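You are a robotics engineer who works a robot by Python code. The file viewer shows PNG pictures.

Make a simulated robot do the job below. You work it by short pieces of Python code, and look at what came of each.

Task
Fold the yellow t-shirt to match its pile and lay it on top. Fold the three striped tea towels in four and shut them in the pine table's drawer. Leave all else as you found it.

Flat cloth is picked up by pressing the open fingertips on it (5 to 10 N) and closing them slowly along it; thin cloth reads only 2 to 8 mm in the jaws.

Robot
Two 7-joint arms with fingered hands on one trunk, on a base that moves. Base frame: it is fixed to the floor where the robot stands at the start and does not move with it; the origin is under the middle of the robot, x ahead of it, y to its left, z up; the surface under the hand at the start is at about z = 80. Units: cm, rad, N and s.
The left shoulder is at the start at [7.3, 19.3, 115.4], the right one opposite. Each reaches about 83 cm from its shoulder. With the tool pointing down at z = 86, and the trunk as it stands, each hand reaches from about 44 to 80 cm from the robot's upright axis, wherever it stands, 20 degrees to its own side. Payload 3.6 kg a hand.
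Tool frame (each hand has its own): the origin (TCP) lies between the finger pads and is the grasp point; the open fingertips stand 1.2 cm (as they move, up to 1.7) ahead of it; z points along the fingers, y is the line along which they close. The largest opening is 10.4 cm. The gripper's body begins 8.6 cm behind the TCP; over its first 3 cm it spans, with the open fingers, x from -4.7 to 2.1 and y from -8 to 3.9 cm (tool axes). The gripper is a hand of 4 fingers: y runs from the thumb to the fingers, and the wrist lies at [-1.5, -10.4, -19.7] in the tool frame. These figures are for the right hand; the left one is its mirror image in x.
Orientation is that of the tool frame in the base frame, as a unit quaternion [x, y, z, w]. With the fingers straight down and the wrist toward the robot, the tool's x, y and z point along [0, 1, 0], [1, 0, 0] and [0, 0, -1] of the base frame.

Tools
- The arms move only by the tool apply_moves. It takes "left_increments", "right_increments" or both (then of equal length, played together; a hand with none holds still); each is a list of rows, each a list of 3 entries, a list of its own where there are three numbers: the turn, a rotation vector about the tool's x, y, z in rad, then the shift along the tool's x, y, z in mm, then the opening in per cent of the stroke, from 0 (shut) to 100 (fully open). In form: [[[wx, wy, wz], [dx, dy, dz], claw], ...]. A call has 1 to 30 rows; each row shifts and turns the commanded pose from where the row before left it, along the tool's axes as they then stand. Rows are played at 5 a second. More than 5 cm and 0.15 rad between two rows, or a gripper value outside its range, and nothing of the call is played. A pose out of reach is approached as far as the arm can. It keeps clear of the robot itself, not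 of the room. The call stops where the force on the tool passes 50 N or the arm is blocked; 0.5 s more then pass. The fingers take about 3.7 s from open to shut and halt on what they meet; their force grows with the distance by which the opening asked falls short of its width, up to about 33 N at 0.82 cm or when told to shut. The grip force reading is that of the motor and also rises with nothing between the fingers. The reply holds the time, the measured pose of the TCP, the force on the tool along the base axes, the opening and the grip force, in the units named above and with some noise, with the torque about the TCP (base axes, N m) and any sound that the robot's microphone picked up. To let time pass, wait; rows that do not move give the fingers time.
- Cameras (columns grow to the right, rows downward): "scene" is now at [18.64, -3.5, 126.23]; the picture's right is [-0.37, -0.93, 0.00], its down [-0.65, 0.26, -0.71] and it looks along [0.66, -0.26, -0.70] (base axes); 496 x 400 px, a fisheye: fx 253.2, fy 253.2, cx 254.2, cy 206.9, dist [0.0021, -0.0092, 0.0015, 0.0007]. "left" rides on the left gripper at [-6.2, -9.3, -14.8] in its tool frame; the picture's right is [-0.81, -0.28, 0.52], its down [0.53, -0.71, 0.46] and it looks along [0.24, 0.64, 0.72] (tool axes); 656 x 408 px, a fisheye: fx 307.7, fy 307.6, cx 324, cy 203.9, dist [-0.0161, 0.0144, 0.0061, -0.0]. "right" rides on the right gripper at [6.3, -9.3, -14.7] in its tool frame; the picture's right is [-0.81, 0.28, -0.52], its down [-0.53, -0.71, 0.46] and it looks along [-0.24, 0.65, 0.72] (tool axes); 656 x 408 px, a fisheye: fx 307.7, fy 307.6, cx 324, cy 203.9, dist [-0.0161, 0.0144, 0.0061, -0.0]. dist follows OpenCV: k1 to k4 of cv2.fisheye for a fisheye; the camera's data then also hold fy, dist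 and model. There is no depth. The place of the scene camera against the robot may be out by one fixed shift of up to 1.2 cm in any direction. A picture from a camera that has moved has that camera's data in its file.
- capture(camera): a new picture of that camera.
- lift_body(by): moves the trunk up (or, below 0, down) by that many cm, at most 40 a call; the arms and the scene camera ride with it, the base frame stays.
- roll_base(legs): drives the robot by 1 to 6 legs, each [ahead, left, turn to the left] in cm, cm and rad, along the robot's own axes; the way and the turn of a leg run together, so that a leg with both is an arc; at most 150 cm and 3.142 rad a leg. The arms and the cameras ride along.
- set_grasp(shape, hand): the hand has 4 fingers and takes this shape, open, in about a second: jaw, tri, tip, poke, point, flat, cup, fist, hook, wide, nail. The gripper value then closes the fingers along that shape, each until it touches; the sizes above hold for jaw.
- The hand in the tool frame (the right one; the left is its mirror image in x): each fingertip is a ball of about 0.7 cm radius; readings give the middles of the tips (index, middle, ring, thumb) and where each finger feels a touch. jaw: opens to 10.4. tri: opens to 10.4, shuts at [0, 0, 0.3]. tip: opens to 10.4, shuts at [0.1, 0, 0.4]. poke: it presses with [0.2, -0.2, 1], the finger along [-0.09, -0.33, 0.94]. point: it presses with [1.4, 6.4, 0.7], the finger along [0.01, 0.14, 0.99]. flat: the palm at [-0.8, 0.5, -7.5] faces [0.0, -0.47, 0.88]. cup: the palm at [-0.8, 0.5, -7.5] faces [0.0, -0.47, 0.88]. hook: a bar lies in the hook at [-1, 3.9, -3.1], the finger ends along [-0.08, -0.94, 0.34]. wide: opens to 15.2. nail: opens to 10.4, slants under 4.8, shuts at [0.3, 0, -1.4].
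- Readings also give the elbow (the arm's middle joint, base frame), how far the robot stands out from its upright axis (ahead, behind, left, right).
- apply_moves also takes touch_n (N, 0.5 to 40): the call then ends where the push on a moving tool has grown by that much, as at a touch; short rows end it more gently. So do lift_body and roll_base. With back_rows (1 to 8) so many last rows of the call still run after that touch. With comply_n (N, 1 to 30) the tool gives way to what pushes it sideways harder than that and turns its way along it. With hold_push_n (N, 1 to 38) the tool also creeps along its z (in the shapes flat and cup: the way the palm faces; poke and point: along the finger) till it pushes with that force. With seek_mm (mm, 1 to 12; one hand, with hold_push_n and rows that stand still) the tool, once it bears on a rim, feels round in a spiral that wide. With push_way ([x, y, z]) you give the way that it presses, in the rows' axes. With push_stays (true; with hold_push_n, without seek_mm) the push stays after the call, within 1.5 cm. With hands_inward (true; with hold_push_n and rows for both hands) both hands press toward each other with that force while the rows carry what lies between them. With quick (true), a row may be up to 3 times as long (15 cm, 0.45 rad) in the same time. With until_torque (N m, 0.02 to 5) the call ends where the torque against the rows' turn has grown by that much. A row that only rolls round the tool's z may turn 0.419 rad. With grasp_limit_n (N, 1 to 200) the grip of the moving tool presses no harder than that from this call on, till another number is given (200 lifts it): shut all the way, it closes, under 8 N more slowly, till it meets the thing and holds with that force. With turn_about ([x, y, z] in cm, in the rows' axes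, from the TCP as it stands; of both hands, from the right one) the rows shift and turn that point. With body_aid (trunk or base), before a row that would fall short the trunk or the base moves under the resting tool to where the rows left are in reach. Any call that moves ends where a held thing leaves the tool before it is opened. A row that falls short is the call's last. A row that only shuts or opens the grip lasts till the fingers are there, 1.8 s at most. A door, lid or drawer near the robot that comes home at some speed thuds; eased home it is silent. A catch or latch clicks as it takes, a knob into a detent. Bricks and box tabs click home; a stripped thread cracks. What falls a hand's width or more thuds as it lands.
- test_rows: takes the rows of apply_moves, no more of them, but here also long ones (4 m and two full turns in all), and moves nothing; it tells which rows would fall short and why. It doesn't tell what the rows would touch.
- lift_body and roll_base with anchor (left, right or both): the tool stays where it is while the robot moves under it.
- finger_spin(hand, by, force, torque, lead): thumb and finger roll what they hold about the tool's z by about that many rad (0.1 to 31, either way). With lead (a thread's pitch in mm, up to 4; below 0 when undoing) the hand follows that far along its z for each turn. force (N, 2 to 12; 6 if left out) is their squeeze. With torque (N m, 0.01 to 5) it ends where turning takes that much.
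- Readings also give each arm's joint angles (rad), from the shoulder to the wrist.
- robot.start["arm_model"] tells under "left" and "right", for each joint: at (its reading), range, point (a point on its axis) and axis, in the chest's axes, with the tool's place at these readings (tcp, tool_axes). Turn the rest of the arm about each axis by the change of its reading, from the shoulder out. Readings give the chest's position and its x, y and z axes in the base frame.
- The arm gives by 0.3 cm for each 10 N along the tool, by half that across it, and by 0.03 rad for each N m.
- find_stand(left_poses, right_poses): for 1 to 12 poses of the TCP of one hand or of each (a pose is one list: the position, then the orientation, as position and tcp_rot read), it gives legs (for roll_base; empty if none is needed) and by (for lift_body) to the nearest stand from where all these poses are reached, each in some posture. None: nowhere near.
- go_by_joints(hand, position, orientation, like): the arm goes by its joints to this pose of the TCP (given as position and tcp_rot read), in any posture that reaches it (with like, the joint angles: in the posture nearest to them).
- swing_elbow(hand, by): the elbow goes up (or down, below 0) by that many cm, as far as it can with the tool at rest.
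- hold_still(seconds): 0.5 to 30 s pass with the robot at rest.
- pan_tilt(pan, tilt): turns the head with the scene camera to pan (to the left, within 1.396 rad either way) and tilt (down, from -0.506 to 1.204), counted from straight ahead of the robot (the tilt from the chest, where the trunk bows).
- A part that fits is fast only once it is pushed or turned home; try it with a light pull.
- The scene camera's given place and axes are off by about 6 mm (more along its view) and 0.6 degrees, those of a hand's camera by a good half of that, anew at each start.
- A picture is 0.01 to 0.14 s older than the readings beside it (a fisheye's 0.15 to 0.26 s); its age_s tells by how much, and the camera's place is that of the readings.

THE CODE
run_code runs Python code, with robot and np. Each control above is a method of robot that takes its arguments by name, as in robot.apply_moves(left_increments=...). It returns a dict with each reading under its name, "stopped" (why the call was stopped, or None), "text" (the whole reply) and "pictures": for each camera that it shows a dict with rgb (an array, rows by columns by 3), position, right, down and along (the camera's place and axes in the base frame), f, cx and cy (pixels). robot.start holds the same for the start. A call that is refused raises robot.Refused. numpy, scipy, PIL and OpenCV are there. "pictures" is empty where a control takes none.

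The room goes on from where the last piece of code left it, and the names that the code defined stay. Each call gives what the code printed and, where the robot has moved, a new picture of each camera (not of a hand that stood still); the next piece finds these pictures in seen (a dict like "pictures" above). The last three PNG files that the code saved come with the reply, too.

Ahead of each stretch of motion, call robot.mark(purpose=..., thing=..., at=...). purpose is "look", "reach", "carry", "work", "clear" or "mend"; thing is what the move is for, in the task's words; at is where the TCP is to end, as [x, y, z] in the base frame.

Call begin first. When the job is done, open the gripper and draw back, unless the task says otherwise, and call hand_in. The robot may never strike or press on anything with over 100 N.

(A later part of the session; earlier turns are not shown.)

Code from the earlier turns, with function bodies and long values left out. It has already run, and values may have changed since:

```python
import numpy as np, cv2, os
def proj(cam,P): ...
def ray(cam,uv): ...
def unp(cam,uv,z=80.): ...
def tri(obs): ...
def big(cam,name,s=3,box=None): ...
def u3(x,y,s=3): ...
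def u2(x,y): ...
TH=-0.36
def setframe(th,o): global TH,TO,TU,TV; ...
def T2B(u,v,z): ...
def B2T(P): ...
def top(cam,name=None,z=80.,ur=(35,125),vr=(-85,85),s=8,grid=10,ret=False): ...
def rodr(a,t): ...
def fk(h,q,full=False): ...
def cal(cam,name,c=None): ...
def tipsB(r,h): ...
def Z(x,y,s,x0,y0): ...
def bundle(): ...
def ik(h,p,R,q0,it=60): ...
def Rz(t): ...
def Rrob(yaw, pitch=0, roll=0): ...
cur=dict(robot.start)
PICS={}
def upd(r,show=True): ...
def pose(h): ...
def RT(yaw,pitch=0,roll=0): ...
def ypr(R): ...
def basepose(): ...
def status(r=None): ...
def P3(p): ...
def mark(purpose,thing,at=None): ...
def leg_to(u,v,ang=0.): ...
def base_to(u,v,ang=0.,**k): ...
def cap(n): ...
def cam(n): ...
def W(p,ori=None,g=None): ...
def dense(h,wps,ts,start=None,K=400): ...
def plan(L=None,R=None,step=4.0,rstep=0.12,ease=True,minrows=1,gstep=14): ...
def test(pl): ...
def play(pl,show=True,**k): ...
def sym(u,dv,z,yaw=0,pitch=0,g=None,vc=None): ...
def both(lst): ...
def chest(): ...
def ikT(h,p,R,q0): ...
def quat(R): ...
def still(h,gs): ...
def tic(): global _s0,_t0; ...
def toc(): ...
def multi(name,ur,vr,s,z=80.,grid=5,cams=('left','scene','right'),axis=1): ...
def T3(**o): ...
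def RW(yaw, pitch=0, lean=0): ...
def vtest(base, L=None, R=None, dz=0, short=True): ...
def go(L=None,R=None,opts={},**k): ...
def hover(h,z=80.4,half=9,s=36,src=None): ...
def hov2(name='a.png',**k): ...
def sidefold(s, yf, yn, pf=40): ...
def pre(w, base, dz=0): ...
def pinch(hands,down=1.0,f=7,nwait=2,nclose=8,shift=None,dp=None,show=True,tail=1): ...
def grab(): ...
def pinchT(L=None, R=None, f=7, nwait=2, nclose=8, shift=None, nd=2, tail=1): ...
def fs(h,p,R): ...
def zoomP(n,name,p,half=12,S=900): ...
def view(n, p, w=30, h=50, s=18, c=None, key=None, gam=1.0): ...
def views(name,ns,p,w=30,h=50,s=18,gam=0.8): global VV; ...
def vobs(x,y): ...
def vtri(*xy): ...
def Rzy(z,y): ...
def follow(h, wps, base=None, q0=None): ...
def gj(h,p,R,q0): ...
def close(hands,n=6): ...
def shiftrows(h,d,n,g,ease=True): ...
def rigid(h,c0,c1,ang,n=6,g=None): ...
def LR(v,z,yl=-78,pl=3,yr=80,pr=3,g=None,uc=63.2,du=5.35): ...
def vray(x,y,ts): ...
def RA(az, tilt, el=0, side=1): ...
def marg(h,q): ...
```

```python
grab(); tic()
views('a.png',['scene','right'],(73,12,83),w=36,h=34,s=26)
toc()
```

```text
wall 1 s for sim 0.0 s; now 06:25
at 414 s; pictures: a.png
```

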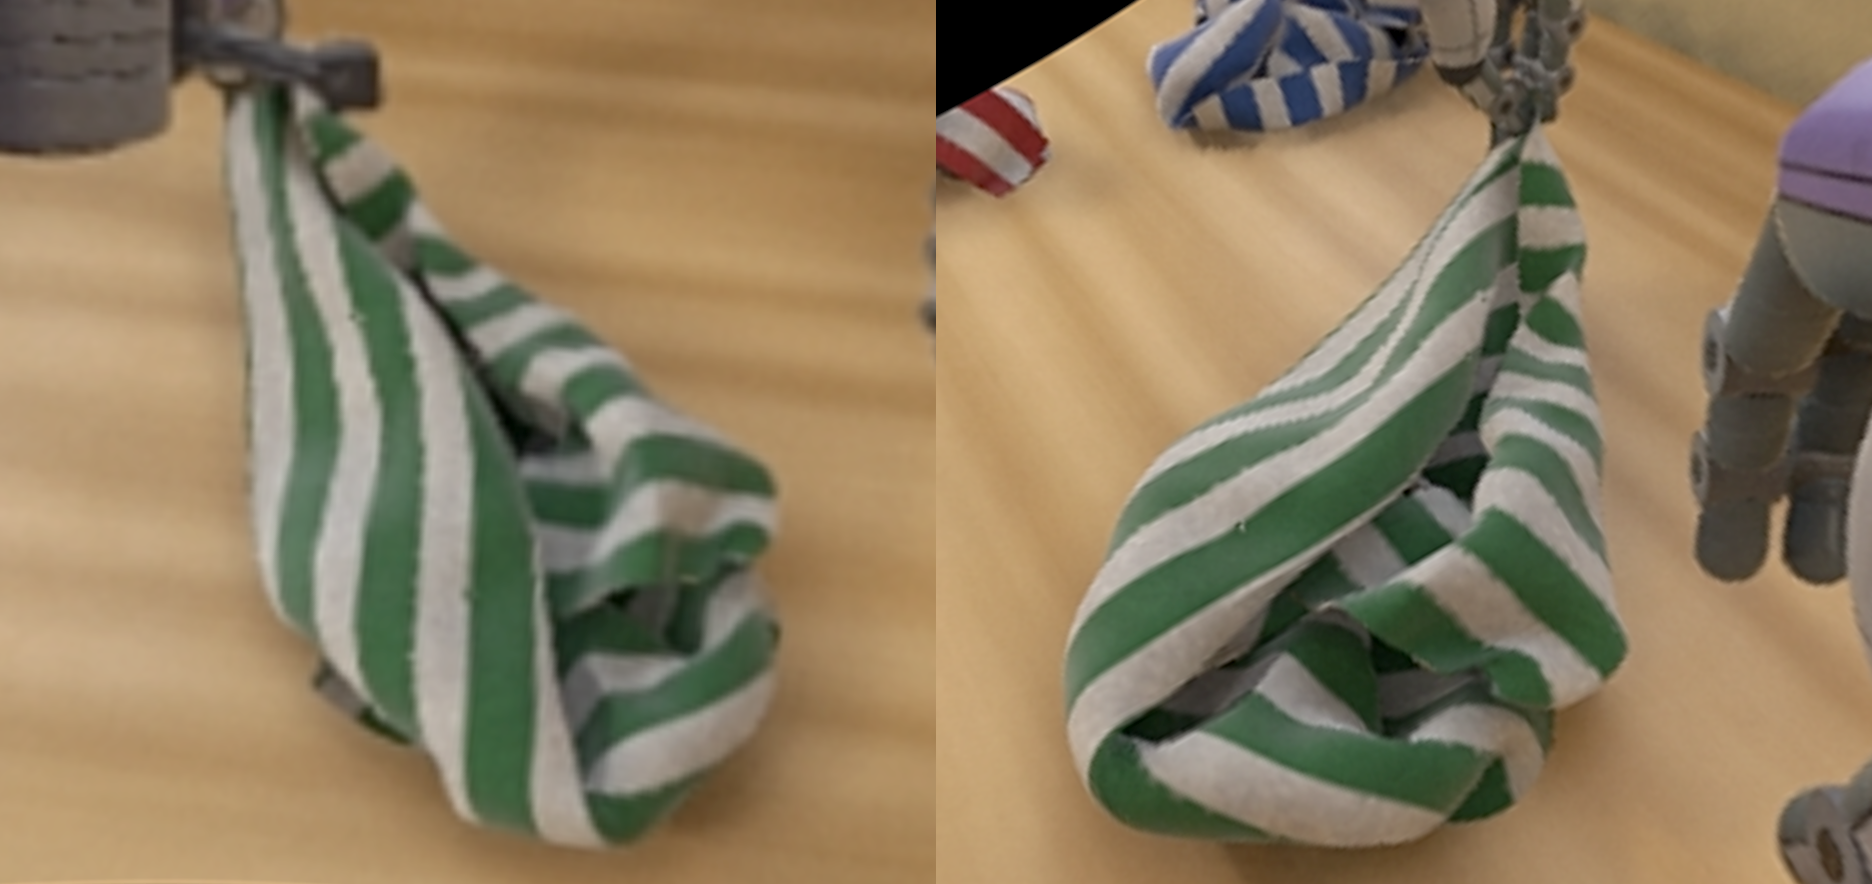

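```python
vtri((525,455),(1412,488)); vtri((625,590),(1325,607)); vtri((668,532),(1415,585)); vtri((700,582),(1435,668)); vtri((540,577),(1333,552)); vtri((527,522),(1372,520)); vtri((467,593),(1243,526))
views('a.png',['scene','right'],(68,10,82),w=18,h=17,s=52,gam=0.6)
```

```text
[71.8  9.6 83.6] [[0.3, 1.3], [2.3, -1.4]]
[65.5  5.7 85.6] [[0.0, 0.0], [0.0, -0.0]]
[67.8  4.4 86.1] [[-0.1, -0.4], [-0.8, 0.5]]
[67.5  3.  83.6] [[-0.2, -0.5], [-0.9, 0.6]]
[67.4  8.7 83.3] [[-0.4, -1.3], [-2.4, 1.4]]
[69.6  9.4 83.1] [[-0.1, -0.4], [-0.7, 0.4]]
[65.6 11.1 84.1] [[0.0, 0.1], [0.1, -0.1]]
at 414 s; pictures: a.png
```

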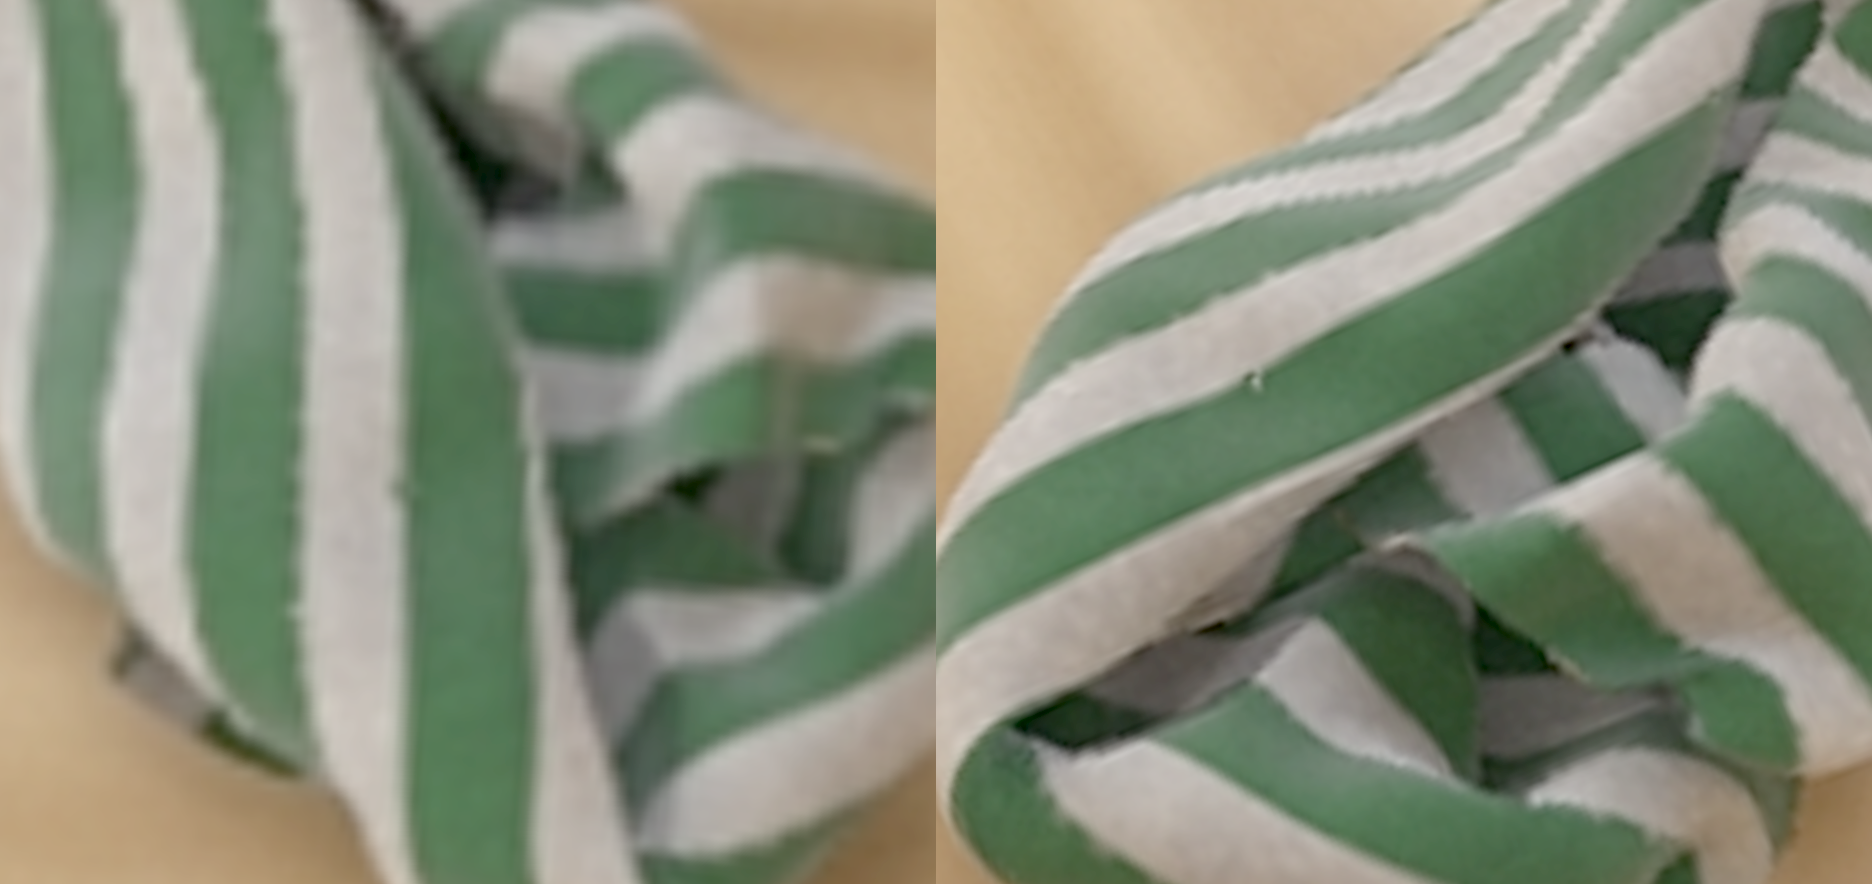

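```python
print('ridge edge'); vtri((800,447),(1400,545)); vtri((780,358),(1560,510))
print('foot'); vtri((590,525),(1335,513)); vtri((640,430),(1450,520)); vtri((555,445),(1420,440))
print('bump'); vtri((690,500),(1390,562)); vtri((628,595),(1315,620)); vtri((668,665),(1255,680))
```

```text
ridge edge
[64.7  4.1 87.9] [[-0.1, -0.2], [-0.5, 0.3]]
[67.6  4.4 86.4] [[-0.2, -0.7], [-1.3, 0.8]]
foot
[65.2  7.6 84.1] [[-0.3, -0.7], [-1.2, 0.8]]
[67.2  6.7 84. ] [[0.1, 0.4], [0.6, -0.4]]
[67.2  8.4 83.9] [[-0.4, -1.4], [-2.5, 1.5]]
bump
[65.4  5.8 84.8] [[-0.2, -0.4], [-0.7, 0.5]]
[64.5  6.7 82.7] [[0.0, 0.0], [0.1, -0.1]]
[62.9  6.  83. ] [[-0.0, -0.0], [-0.1, 0.1]]
at 414 s; pictures: none, as the robot has not moved
```

```python
tic()
mark('mend','green striped tea towel',(68,8.1,84.7))
Rg=Rz(TH)@Rrob(0,np.radians(40))@rodr(np.array([0,0,1.]),np.radians(-15))
print(np.round(Rz(-TH)@Rg,2))
go(R=[W((65,3,93),RT(15,25),38),W((64.4,8.0,88),Rg,38),W((64.9,8.1,84.8),Rg,38)],step=3,rstep=0.13)
go(R=[W((68,8.1,84.7),Rg,38)],step=1.2)
print(B2T(tipsB(cur,'right')).round(1))
toc()
```

```text
[[-0.2   0.74  0.64]
 [ 0.97  0.26  0.  ]
 [-0.17  0.62 -0.77]]
  L [87.7 23.  87.9] ypr [ 6. 20. -2.] w 0.38 gf 12.2 F [-0.3 -0.   0.2] q [2.01, 0.62, -1.87, 1.5, 0.45, -0.88, 1.59] elb [ 52.  43. 113.]
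  R [64.9  8.2 84.8] ypr [ 19.  38. -12.] w 4.05 gf 0.1 F [-0.7 -0.4  0. ] q [0.89, 0.48, -1.18, 2.17, -0.66, -1.24, 1.04] elb [ 36. -23.  89.]
  base [ 1.7488e+01  8.1780e+00 -6.0000e-03] t 416.2 chest [ 23.    8.  116.3]
  L [87.7 23.  87.9] ypr [ 6. 20. -2.] w 0.38 gf 12.3 F [-0.1 -0.   0.2] q [2.01, 0.62, -1.87, 1.5, 0.45, -0.88, 1.59] elb [ 52.  43. 113.]
  R [68.   8.1 84.7] ypr [ 19.  38. -12.] w 4.05 gf 0.0 F [-0.4 -0.4  0.4] q [0.93, 0.46, -1.14, 2.08, -0.61, -1.18, 1.03] elb [ 38. -23.  89.]
  base [ 1.7488e+01  8.1780e+00 -6.0000e-03] t 417.4 chest [ 23.    8.  116.3]
[[70.   9.4 85.9]
 [70.5  7.8 86.2]
 [70.7  6.2 86.8]
 [66.2  7.4 82.7]]
wall 33 s for sim 4.0 s; now 06:27
at 418 s; pictures: scene, right
```

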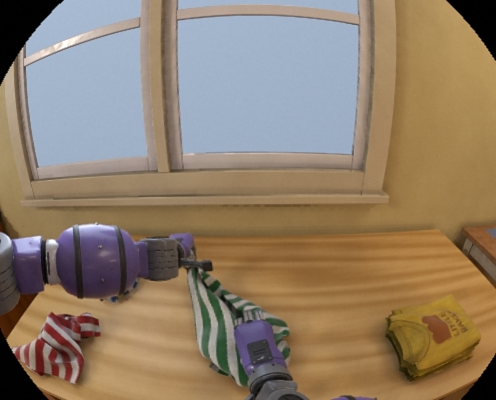

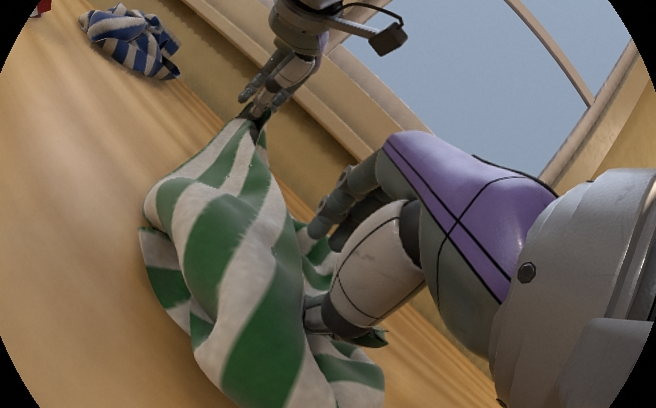

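```python
grab(); big(PICS['right'],'a.png',6,(250,190,410,380))
```

```text
at 418 s; pictures: a.png
```

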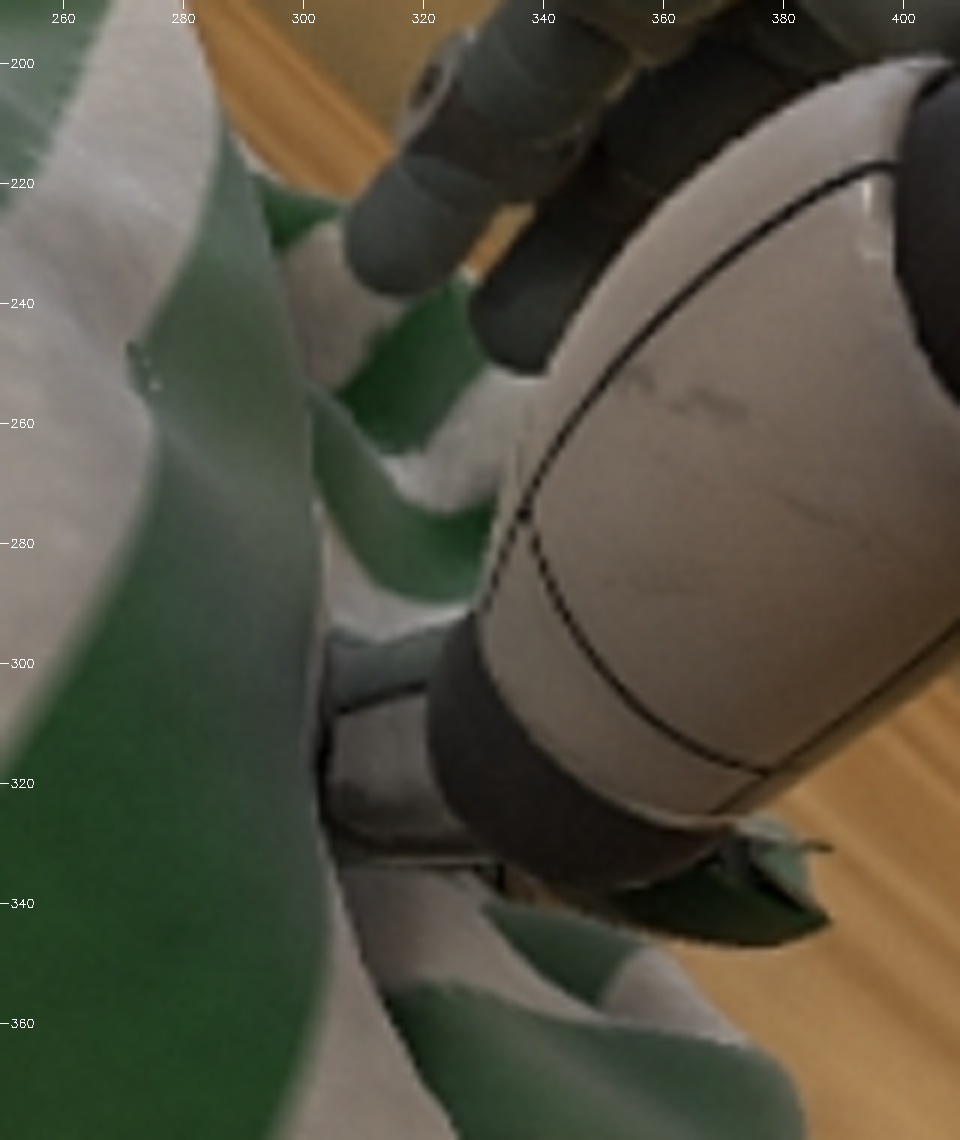

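```python
tic()
mark('mend','green striped tea towel',(66,3,92))
go(R=[W((66.5,7.8,87),Rg,38),W((66,2,93),RT(60,8),42)],step=3,rstep=0.13)
toc()
```

```text
L [87.7 23.  87.9] ypr [ 6. 20. -2.] w 0.38 gf 12.2 F [-0.2 -0.1  0.1] q [2.02, 0.62, -1.87, 1.5, 0.45, -0.88, 1.59] elb [ 52.  43. 113.]
  R [66.   1.9 93. ] ypr [60.  8.  0.] w 4.33 gf 0.0 F [-0.4 -0.7 -0.1] q [1.55, 0.85, -1.06, 2.04, 1.3, -1.02, 0.02] elb [ 44. -33. 105.]
  base [ 1.7488e+01  8.1780e+00 -6.0000e-03] t 420.0 chest [ 23.    8.  116.3]
wall 22 s for sim 2.6 s; now 06:28
at 420 s; pictures: scene, right
```

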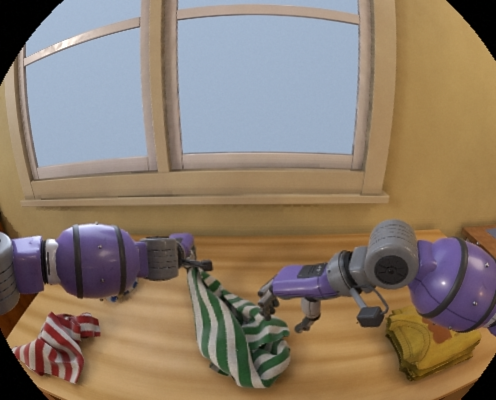

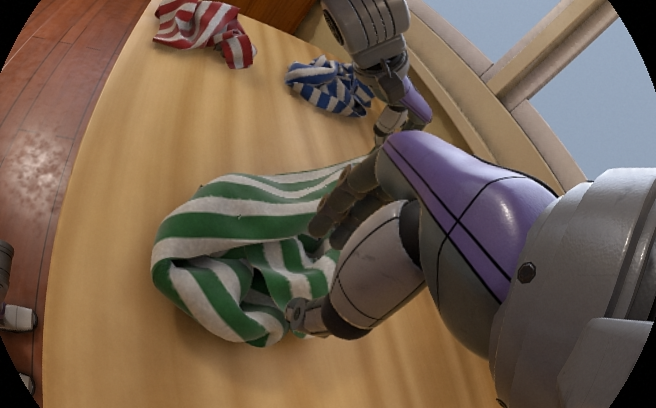

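```python
grab(); tic()
views('a.png',['scene','right'],(68,9,83),w=26,h=24,s=36,gam=0.65)
toc()
```

```text
wall 1 s for sim 0.0 s; now 06:29
at 420 s; pictures: a.png
```

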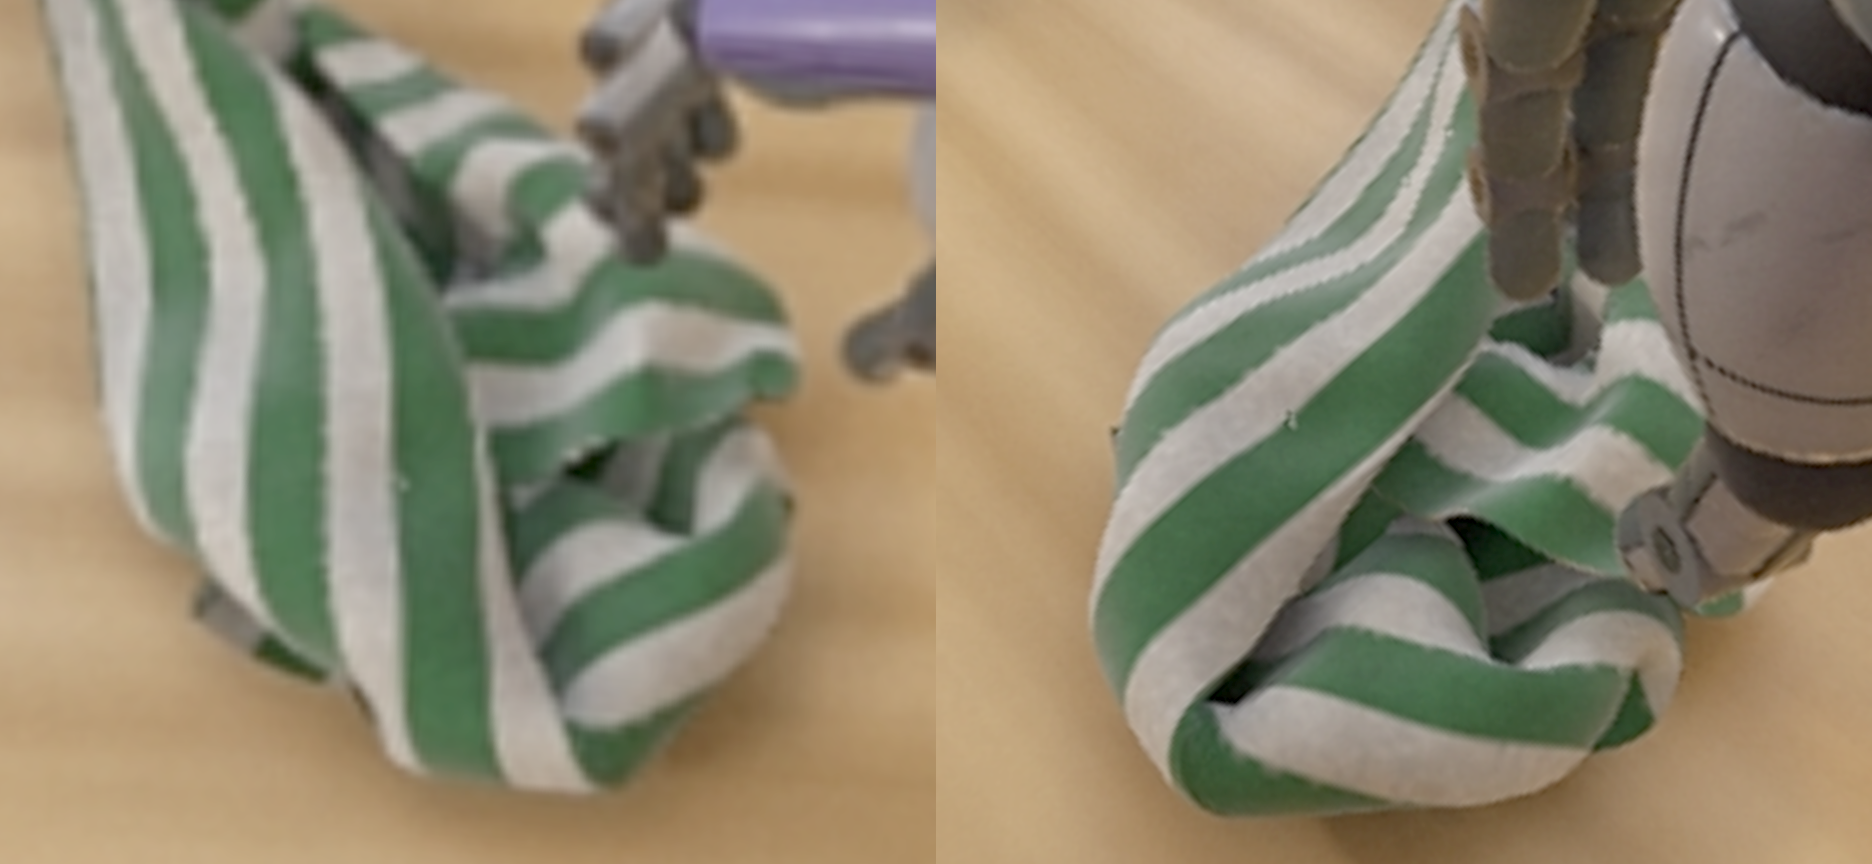

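```python
vtri((567,457),(1440,519)); vtri((605,442),(1475,516)); vtri((640,368),(1567,477)); vtri((645,303),(1603,424)); vtri((500,485),(1372,490)); vtri((550,398),(1490,480))
print('tail'); vtri((565,478),(1420,523)); vtri((690,532),(1490,660)); vtri((748,424),(1672,597)); vtri((600,518),(1410,572))
```

```text
[66.8  6.2 83.4] [[0.3, 1.1], [2.4, -1.1]]
[67.   5.2 84.2] [[0.1, 0.5], [1.1, -0.5]]
[69.3  4.3 84.4] [[0.0, 0.2], [0.5, -0.2]]
[70.5  4.3 85.8] [[0.1, 0.6], [1.5, -0.4]]
[66.   8.  83.3] [[0.1, 0.4], [1.0, -0.4]]
[69.3  6.7 82.3] [[0.3, 1.4], [3.1, -1.3]]
tail
[66.1  6.2 83.7] [[0.2, 0.5], [1.2, -0.5]]
[65.1  2.8 82.6] [[0.4, 0.7], [1.7, -1.0]]
[70.1  1.  81.2] [[-0.2, -1.0], [-2.3, 0.9]]
[64.8  5.3 83.8] [[0.2, 0.4], [0.9, -0.5]]
at 420 s; pictures: none, as the robot has not moved
```

```python
tic()
mark('mend','green striped tea towel',(68.8,4.1,83))
go(R=[W((68.5,3.9,88),RT(82,3),42),W((68.8,4.1,83.0),RT(85,3),42)],step=2.8,rstep=0.13)
close(['right'],6)
toc()
```

```text
L [87.7 23.  87.9] ypr [ 6. 20. -2.] w 0.38 gf 11.9 F [-0.2  0.   0. ] q [2.01, 0.62, -1.87, 1.5, 0.45, -0.88, 1.59] elb [ 52.  43. 113.]
  R [68.8  4.1 83. ] ypr [85.  3.  0.] w 4.33 gf 0.1 F [-0.1 -0.6  0.5] q [1.52, 0.6, -1.16, 1.55, 1.57, -1.09, -0.76] elb [ 48. -27. 102.]
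  base [ 1.7488e+01  8.1780e+00 -6.0000e-03] t 421.5 chest [ 23.    8.  116.4]
  L [87.7 23.  88. ] ypr [ 6. 20. -2.] w 0.38 gf 11.9 F [-0.2  0.   0.1] q [2.01, 0.62, -1.87, 1.5, 0.45, -0.88, 1.59] elb [ 52.  43. 113.]
  R [68.8  4.1 83. ] ypr [85.  3.  0.] w 1.25 gf 11.9 F [-0.  -0.5  0.4] q [1.52, 0.6, -1.16, 1.55, 1.57, -1.09, -0.76] elb [ 48. -27. 102.]
  base [ 1.7488e+01  8.1780e+00 -6.0000e-03] t 423.6 chest [ 23.    8.  116.4]
right [[0.61, 0.95, 0.26], [-1.09, 1.09, 0.26], [-2.66, 0.98, 0.0], [0.09, -0.38, 0.07]]
wall 35 s for sim 3.6 s; now 06:30
at 424 s; pictures: scene, right
```

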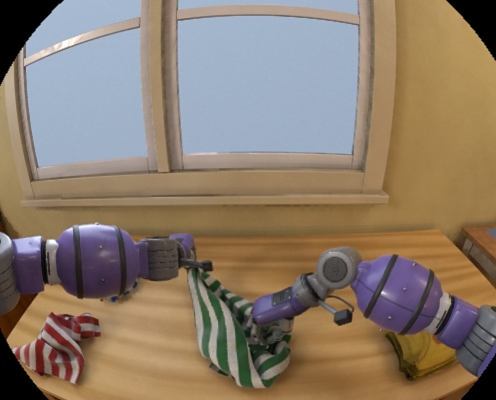

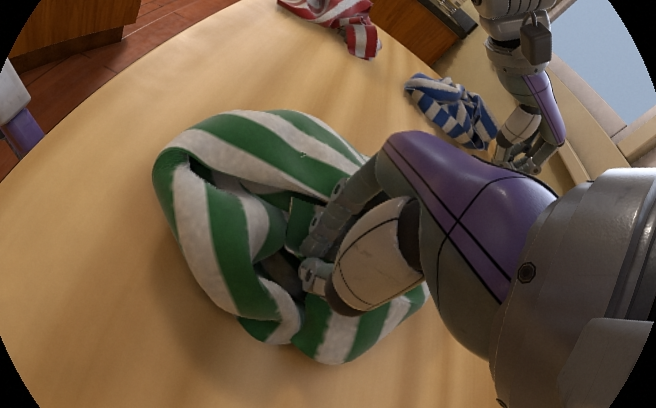

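```python
tic()
mark('carry','green striped tea towel',(65,-6,132))
go(L=[W((84,23,97),RW(3,22,0)),W((74,22.5,116),RW(0,24,0)),W((65.5,22,132),RW(0,28,0))],R=[W((68.5,2,94),RW(82,8)),W((67,-4,114),RW(72,18)),W((65.5,-6.3,132),RW(60,30))],step=3.6)
toc()
```

```text
L [ 65.6  21.9 132. ] ypr [-0. 28.  0.] w 0.38 gf 12.0 F [ 0.2 -0.2  0. ] q [2.72, 0.82, -1.22, 2.02, 1.26, -1.69, 1.12] elb [ 43.  48. 130.]
  R [ 65.4  -6.3 132. ] ypr [ 63.  14. -27.] w 0.77 gf 12.0 F [ 0.  -0.1 -0.1] q [2.38, 0.8, -0.79, 1.78, 1.62, -1.56, -0.13] elb [ 46. -32. 124.]
  base [ 1.7488e+01  8.1780e+00 -6.0000e-03] t 427.9 chest [ 23.    8.  116.3]
wall 43 s for sim 4.3 s; now 06:31
at 428 s; pictures: scene, right, left
```

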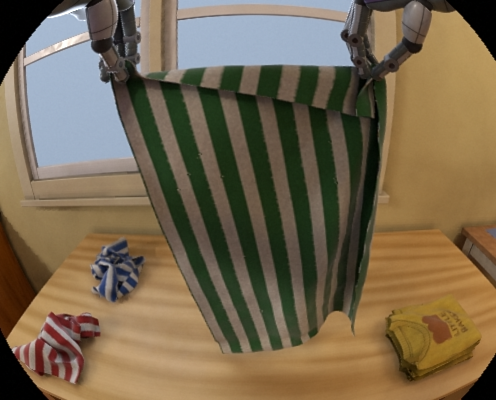

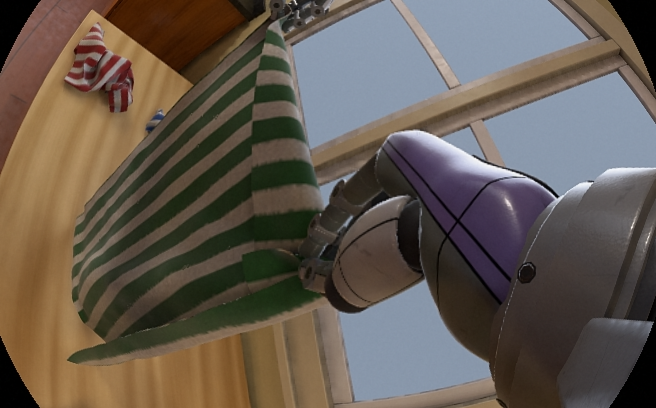

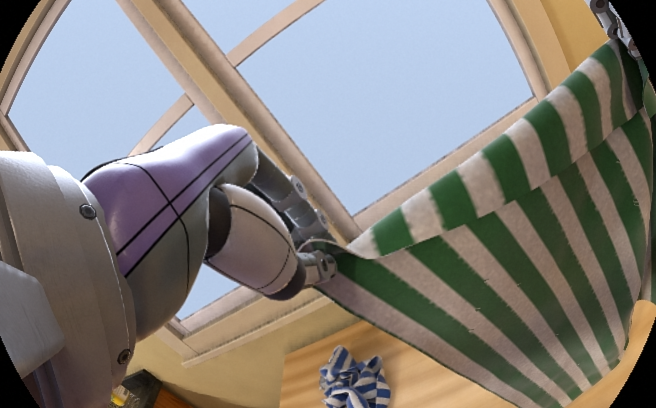

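```python
grab(); tic()
C_=T3(scene=(354,334),right=(68,360))
D_=T3(scene=(222,353),right=(76,218))
A_=T3(scene=(372,118),right=(244,281))
views('a.png',['scene','right'],(65,8,107),w=44,h=60,s=17)
toc()
```

```text
[ 64.4 -11.9  88.7] [[0.6, 0.5], [0.7, -0.6]]
[65.5 13.7 82.8] [[-0.0, -0.0], [-0.0, 0.0]]
[ 65.   -6.1 126.6] [[0.0, 0.0], [0.0, -0.0]]
wall 1 s for sim 0.0 s; now 06:32
at 428 s; pictures: a.png
```

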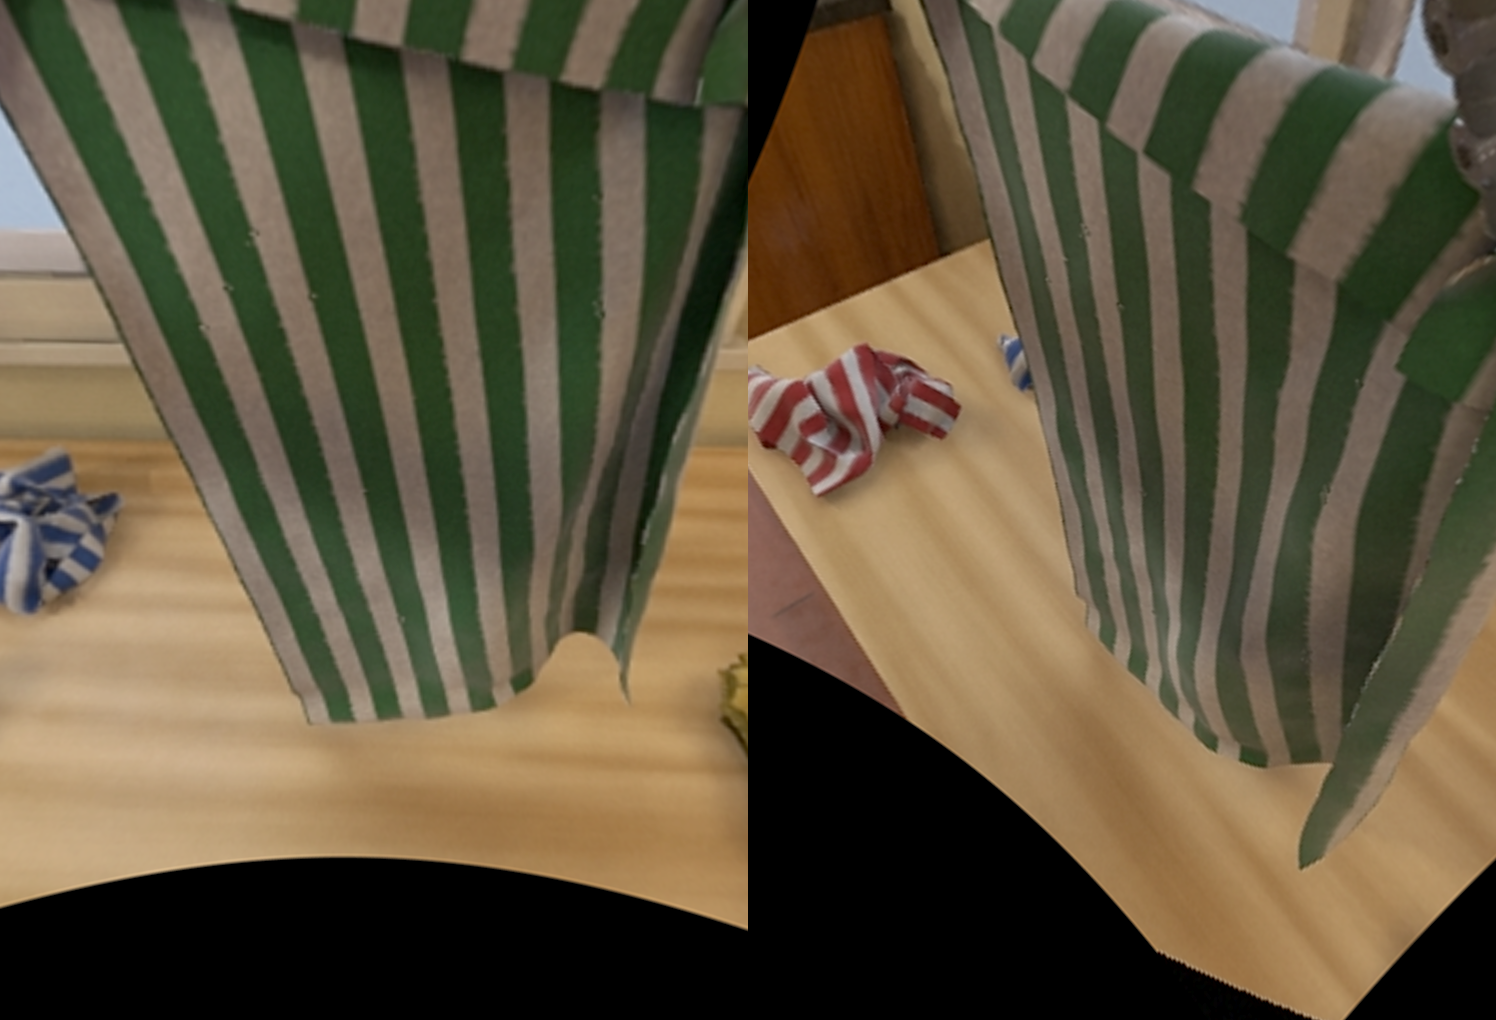

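```python
tic()
mark('carry','green striped tea towel',(82,-14.3,101))
base_to(8,0,0)
vl,vr=14.0,-14.3
go(L=[W((58.5,vl,130.5),RW(0,27)),W((65,vl,124),RW(0,25)),W((75,vl,114.3),RW(0,24)),W((84,vl,105.5),RW(0,24))],
   R=[W((58.5,vr,126),RW(85,32)),W((65,vr,119),RW(100,36)),W((74,vr,110),RW(105,42)),W((81,vr,103),RW(105,50))],step=2.8,rstep=0.13)
toc()
```

```text
L [ 56.4  13.8 132. ] ypr [-0. 28.  0.] w 0.38 gf 12.3 F [-0.2 -0.2  0.2] q [2.72, 0.82, -1.22, 2.02, 1.26, -1.69, 1.12] elb [ 34.  40. 130.]
  R [ 56.3 -14.4 132. ] ypr [ 64.  15. -27.] w 0.76 gf 11.8 F [-0.2 -0.2 -0.2] q [2.38, 0.8, -0.79, 1.78, 1.62, -1.56, -0.13] elb [ 37. -41. 124.]
  base [ 7.711  0.086 -0.008] t 430.5 chest [ 13.9  -0.2 116.3]
  L [ 83.9  14.  105.6] ypr [-0. 24.  0.] w 0.38 gf 12.5 F [-0.   0.1  0.3] q [2.14, 0.57, -1.54, 1.32, 0.75, -0.94, 1.03] elb [ 44.  33. 117.]
  R [ 80.9 -14.4 103. ] ypr [100. -12. -49.] w 0.76 gf 11.8 F [-0.5 -0.2  0. ] q [1.83, 0.54, -0.92, 1.16, 1.47, -1.11, -1.68] elb [ 43. -34. 110.]
  base [ 7.696  0.069 -0.008] t 434.9 chest [ 13.8  -0.2 116.2]
wall 86 s for sim 7.0 s; now 06:34
at 435 s; pictures: scene, right, left
```

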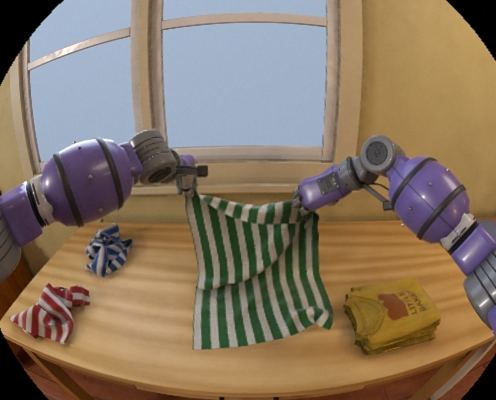

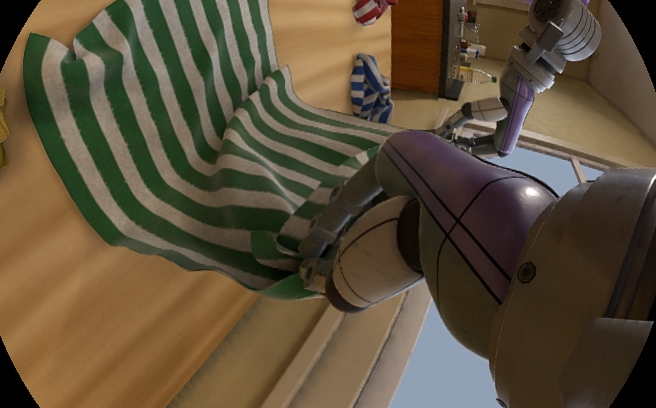

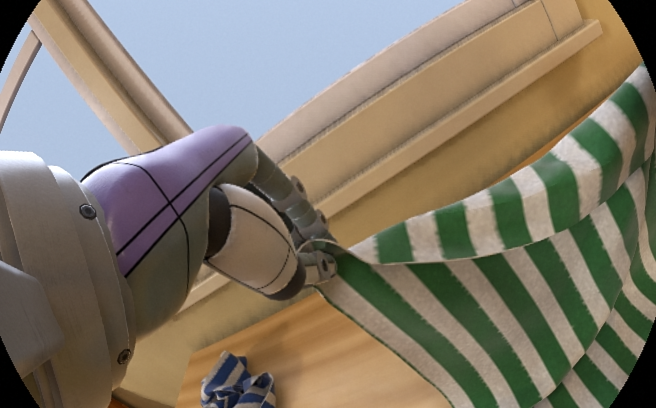

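```python
grab(); tic()
multi('a.png',(48,100),(-28,24),13,80.3,cams=('scene','right'))
toc()
```

```text
wall 0 s for sim 0.0 s; now 06:34
at 435 s; pictures: a.png
```

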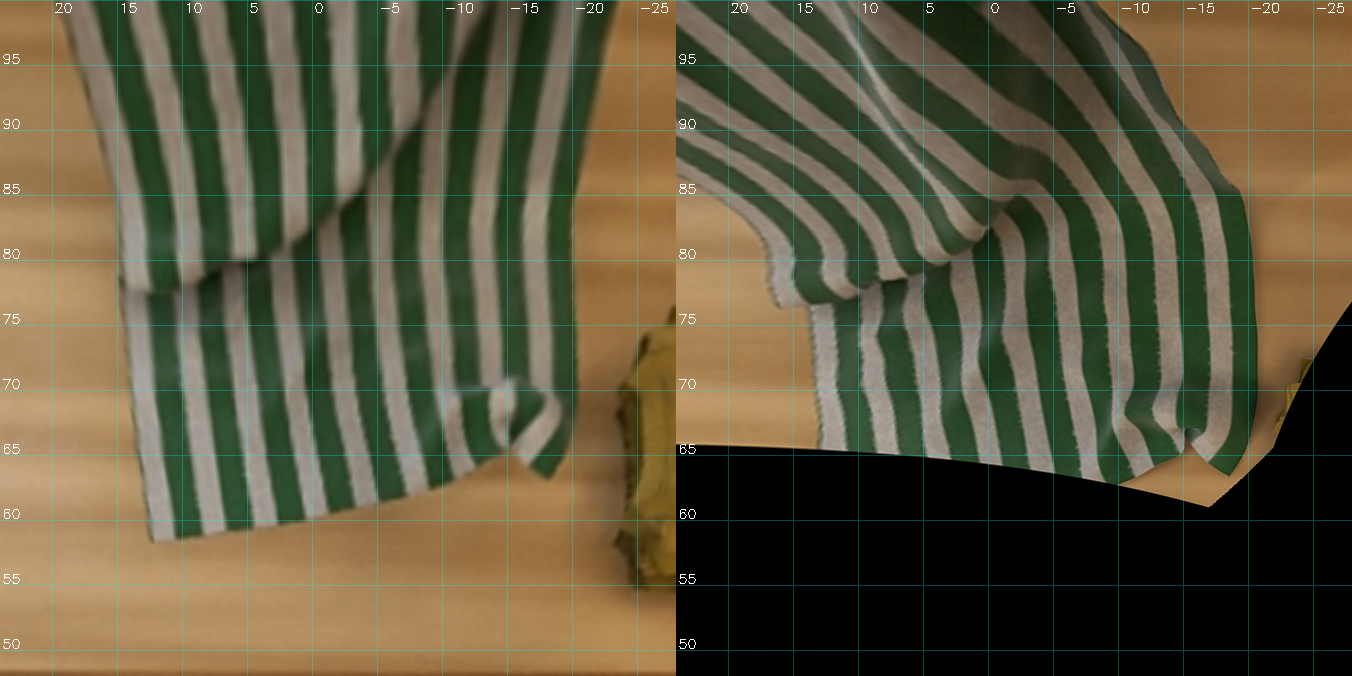

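```python
tic()
mark('carry','green striped tea towel',(103,-12,82.2))
base_to(30,1,0,anchor='both')
go(L=[W((95,15.3,96),RW(2,24)),W((103,16,88),RW(4,24)),W((107,16.4,83),RW(5,24))],
   R=[W((91,-13,93),RW(102,45)),W((99,-12.3,85.8),RW(98,38)),W((103,-11.8,82.2),RW(95,32))],step=2.6,rstep=0.13)
mark('clear','green striped tea towel',(97,-11.5,87))
go(R=[W((103,-11.8,82.3),RW(95,32),30),W((101.5,-11.8,85),RW(93,28),45),W((96,-11,88),RW(90,18),60)],step=2.6,gstep=9)
toc()
```

```text
L [ 83.7  13.9 105.5] ypr [-0. 24.  0.] w 0.38 gf 12.7 F [ 0.1  0.  -0.2] q [2.15, 0.93, -1.49, 2.33, 0.64, -1.46, 1.43] elb [ 59.  43. 117.]
  R [ 80.6 -14.5 103. ] ypr [100. -12. -49.] w 0.76 gf 11.8 F [-0.2  0.  -0.2] q [1.58, 1.14, -0.85, 2.25, 1.4, -1.03, -1.07] elb [ 52. -46. 110.]
  base [ 3.0246e+01  8.3500e-01 -9.0000e-03] t 440.8 chest [ 35.9   0.7 116.2]
  L [107.   16.4  83. ] ypr [ 5. 24. -2.] w 0.38 gf 12.3 F [-0.2 -0.1  0.3] q [1.76, 0.45, -1.61, 1.04, 0.27, -0.66, 1.44] elb [ 65.  31. 106.]
  R [103.  -11.7  82.2] ypr [ 94.  -3. -32.] w 0.76 gf 12.1 F [-0.5 -0.7  0.5] q [1.66, 0.29, -0.92, 0.6, 1.59, -1.01, -1.88] elb [ 66. -25. 104.]
  base [ 3.0246e+01  8.3500e-01 -9.0000e-03] t 444.2 chest [ 35.9   0.7 116.2]
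  L [107.   16.4  83. ] ypr [ 5. 24. -2.] w 0.38 gf 11.5 F [0.1 0.1 0.2] q [1.75, 0.45, -1.61, 1.04, 0.27, -0.66, 1.45] elb [ 65.  31. 106.]
  R [ 95.9 -11.1  87.9] ypr [ 90.  -0. -18.] w 5.95 gf 0.0 F [ 0.  -0.3  0.2] q [1.66, 0.52, -1.01, 1.1, 1.57, -1.16, -1.29] elb [ 64. -32. 105.]
  base [ 3.0246e+01  8.3500e-01 -9.0000e-03] t 446.6 chest [ 35.9   0.7 116.2]
wall 109 s for sim 11.7 s; now 06:36
at 447 s; pictures: scene, right, left
```

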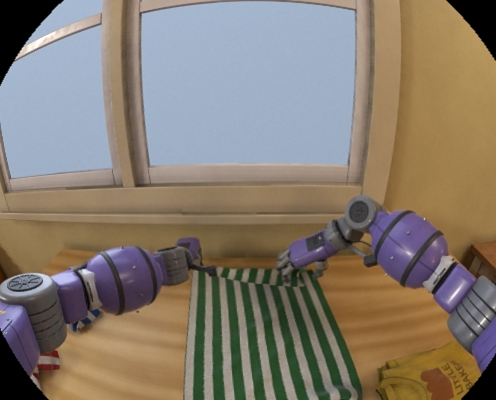

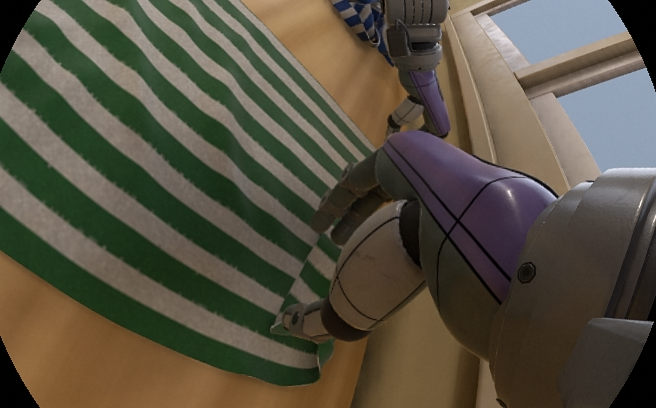

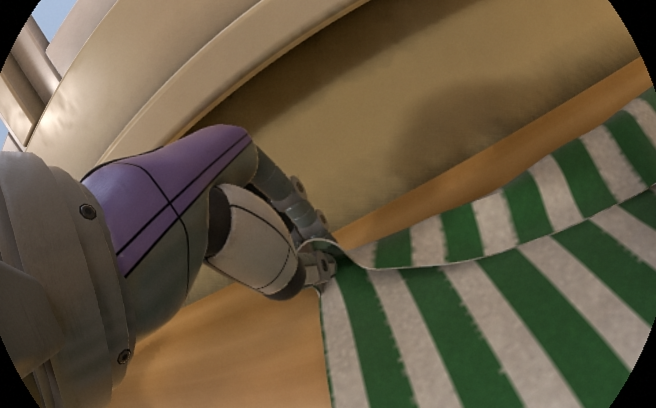

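```python
grab(); tic()
multi('a.png',(54,116),(-24,24),12,80.3)
toc()
```

```text
wall 0 s for sim 0.0 s; now 06:36
at 447 s; pictures: a.png
```

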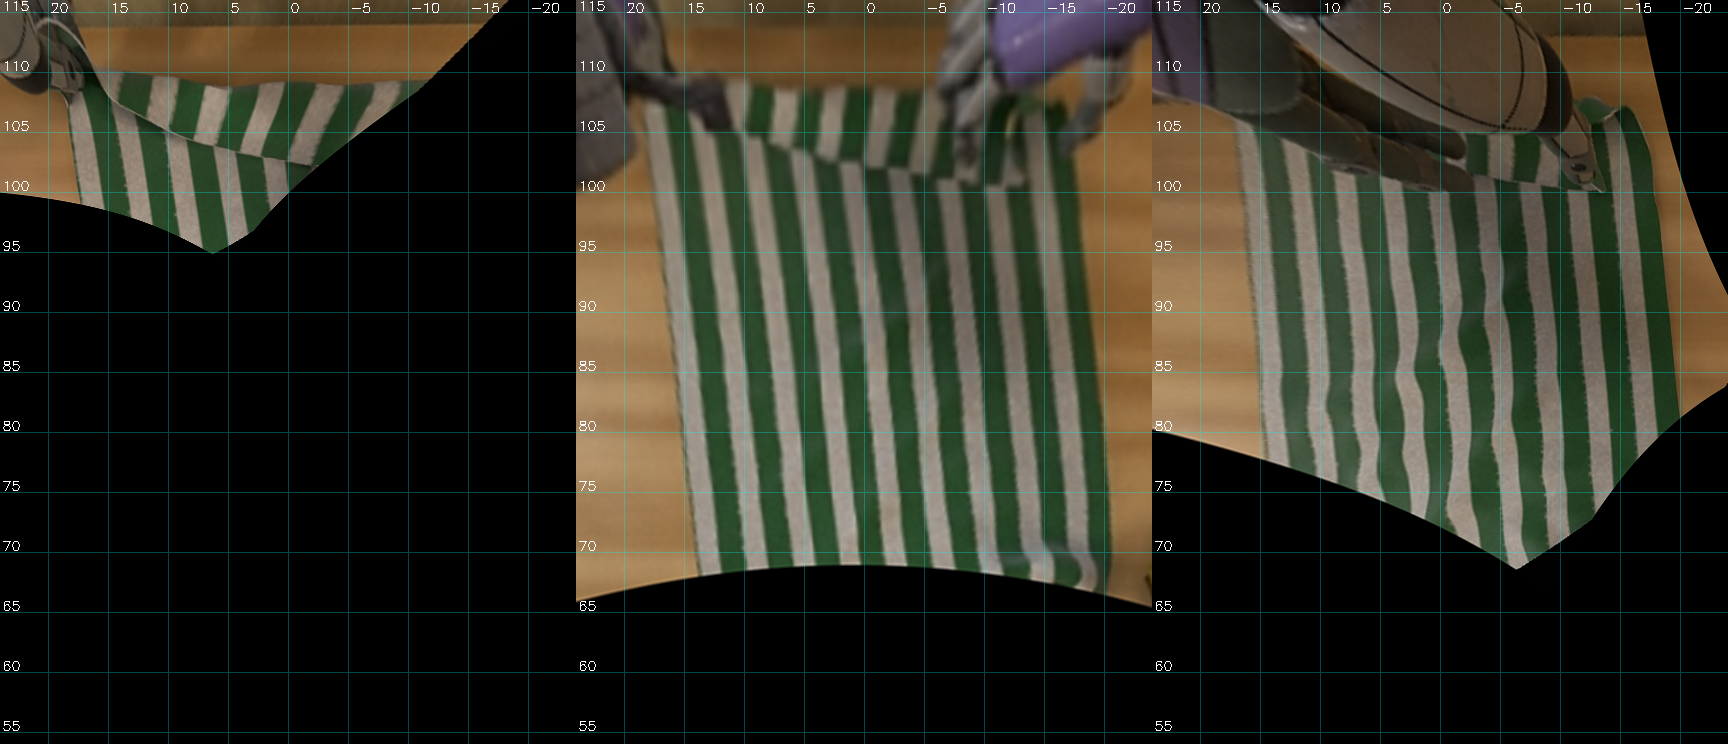

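```python
views('a.png',['left','scene','right'],(103,-11,81),w=18,h=16,s=35,gam=0.65)
big(PICS['right'],'b.png',7,(240,250,380,400))
```

```text
at 447 s; pictures: a.png, b.png
```

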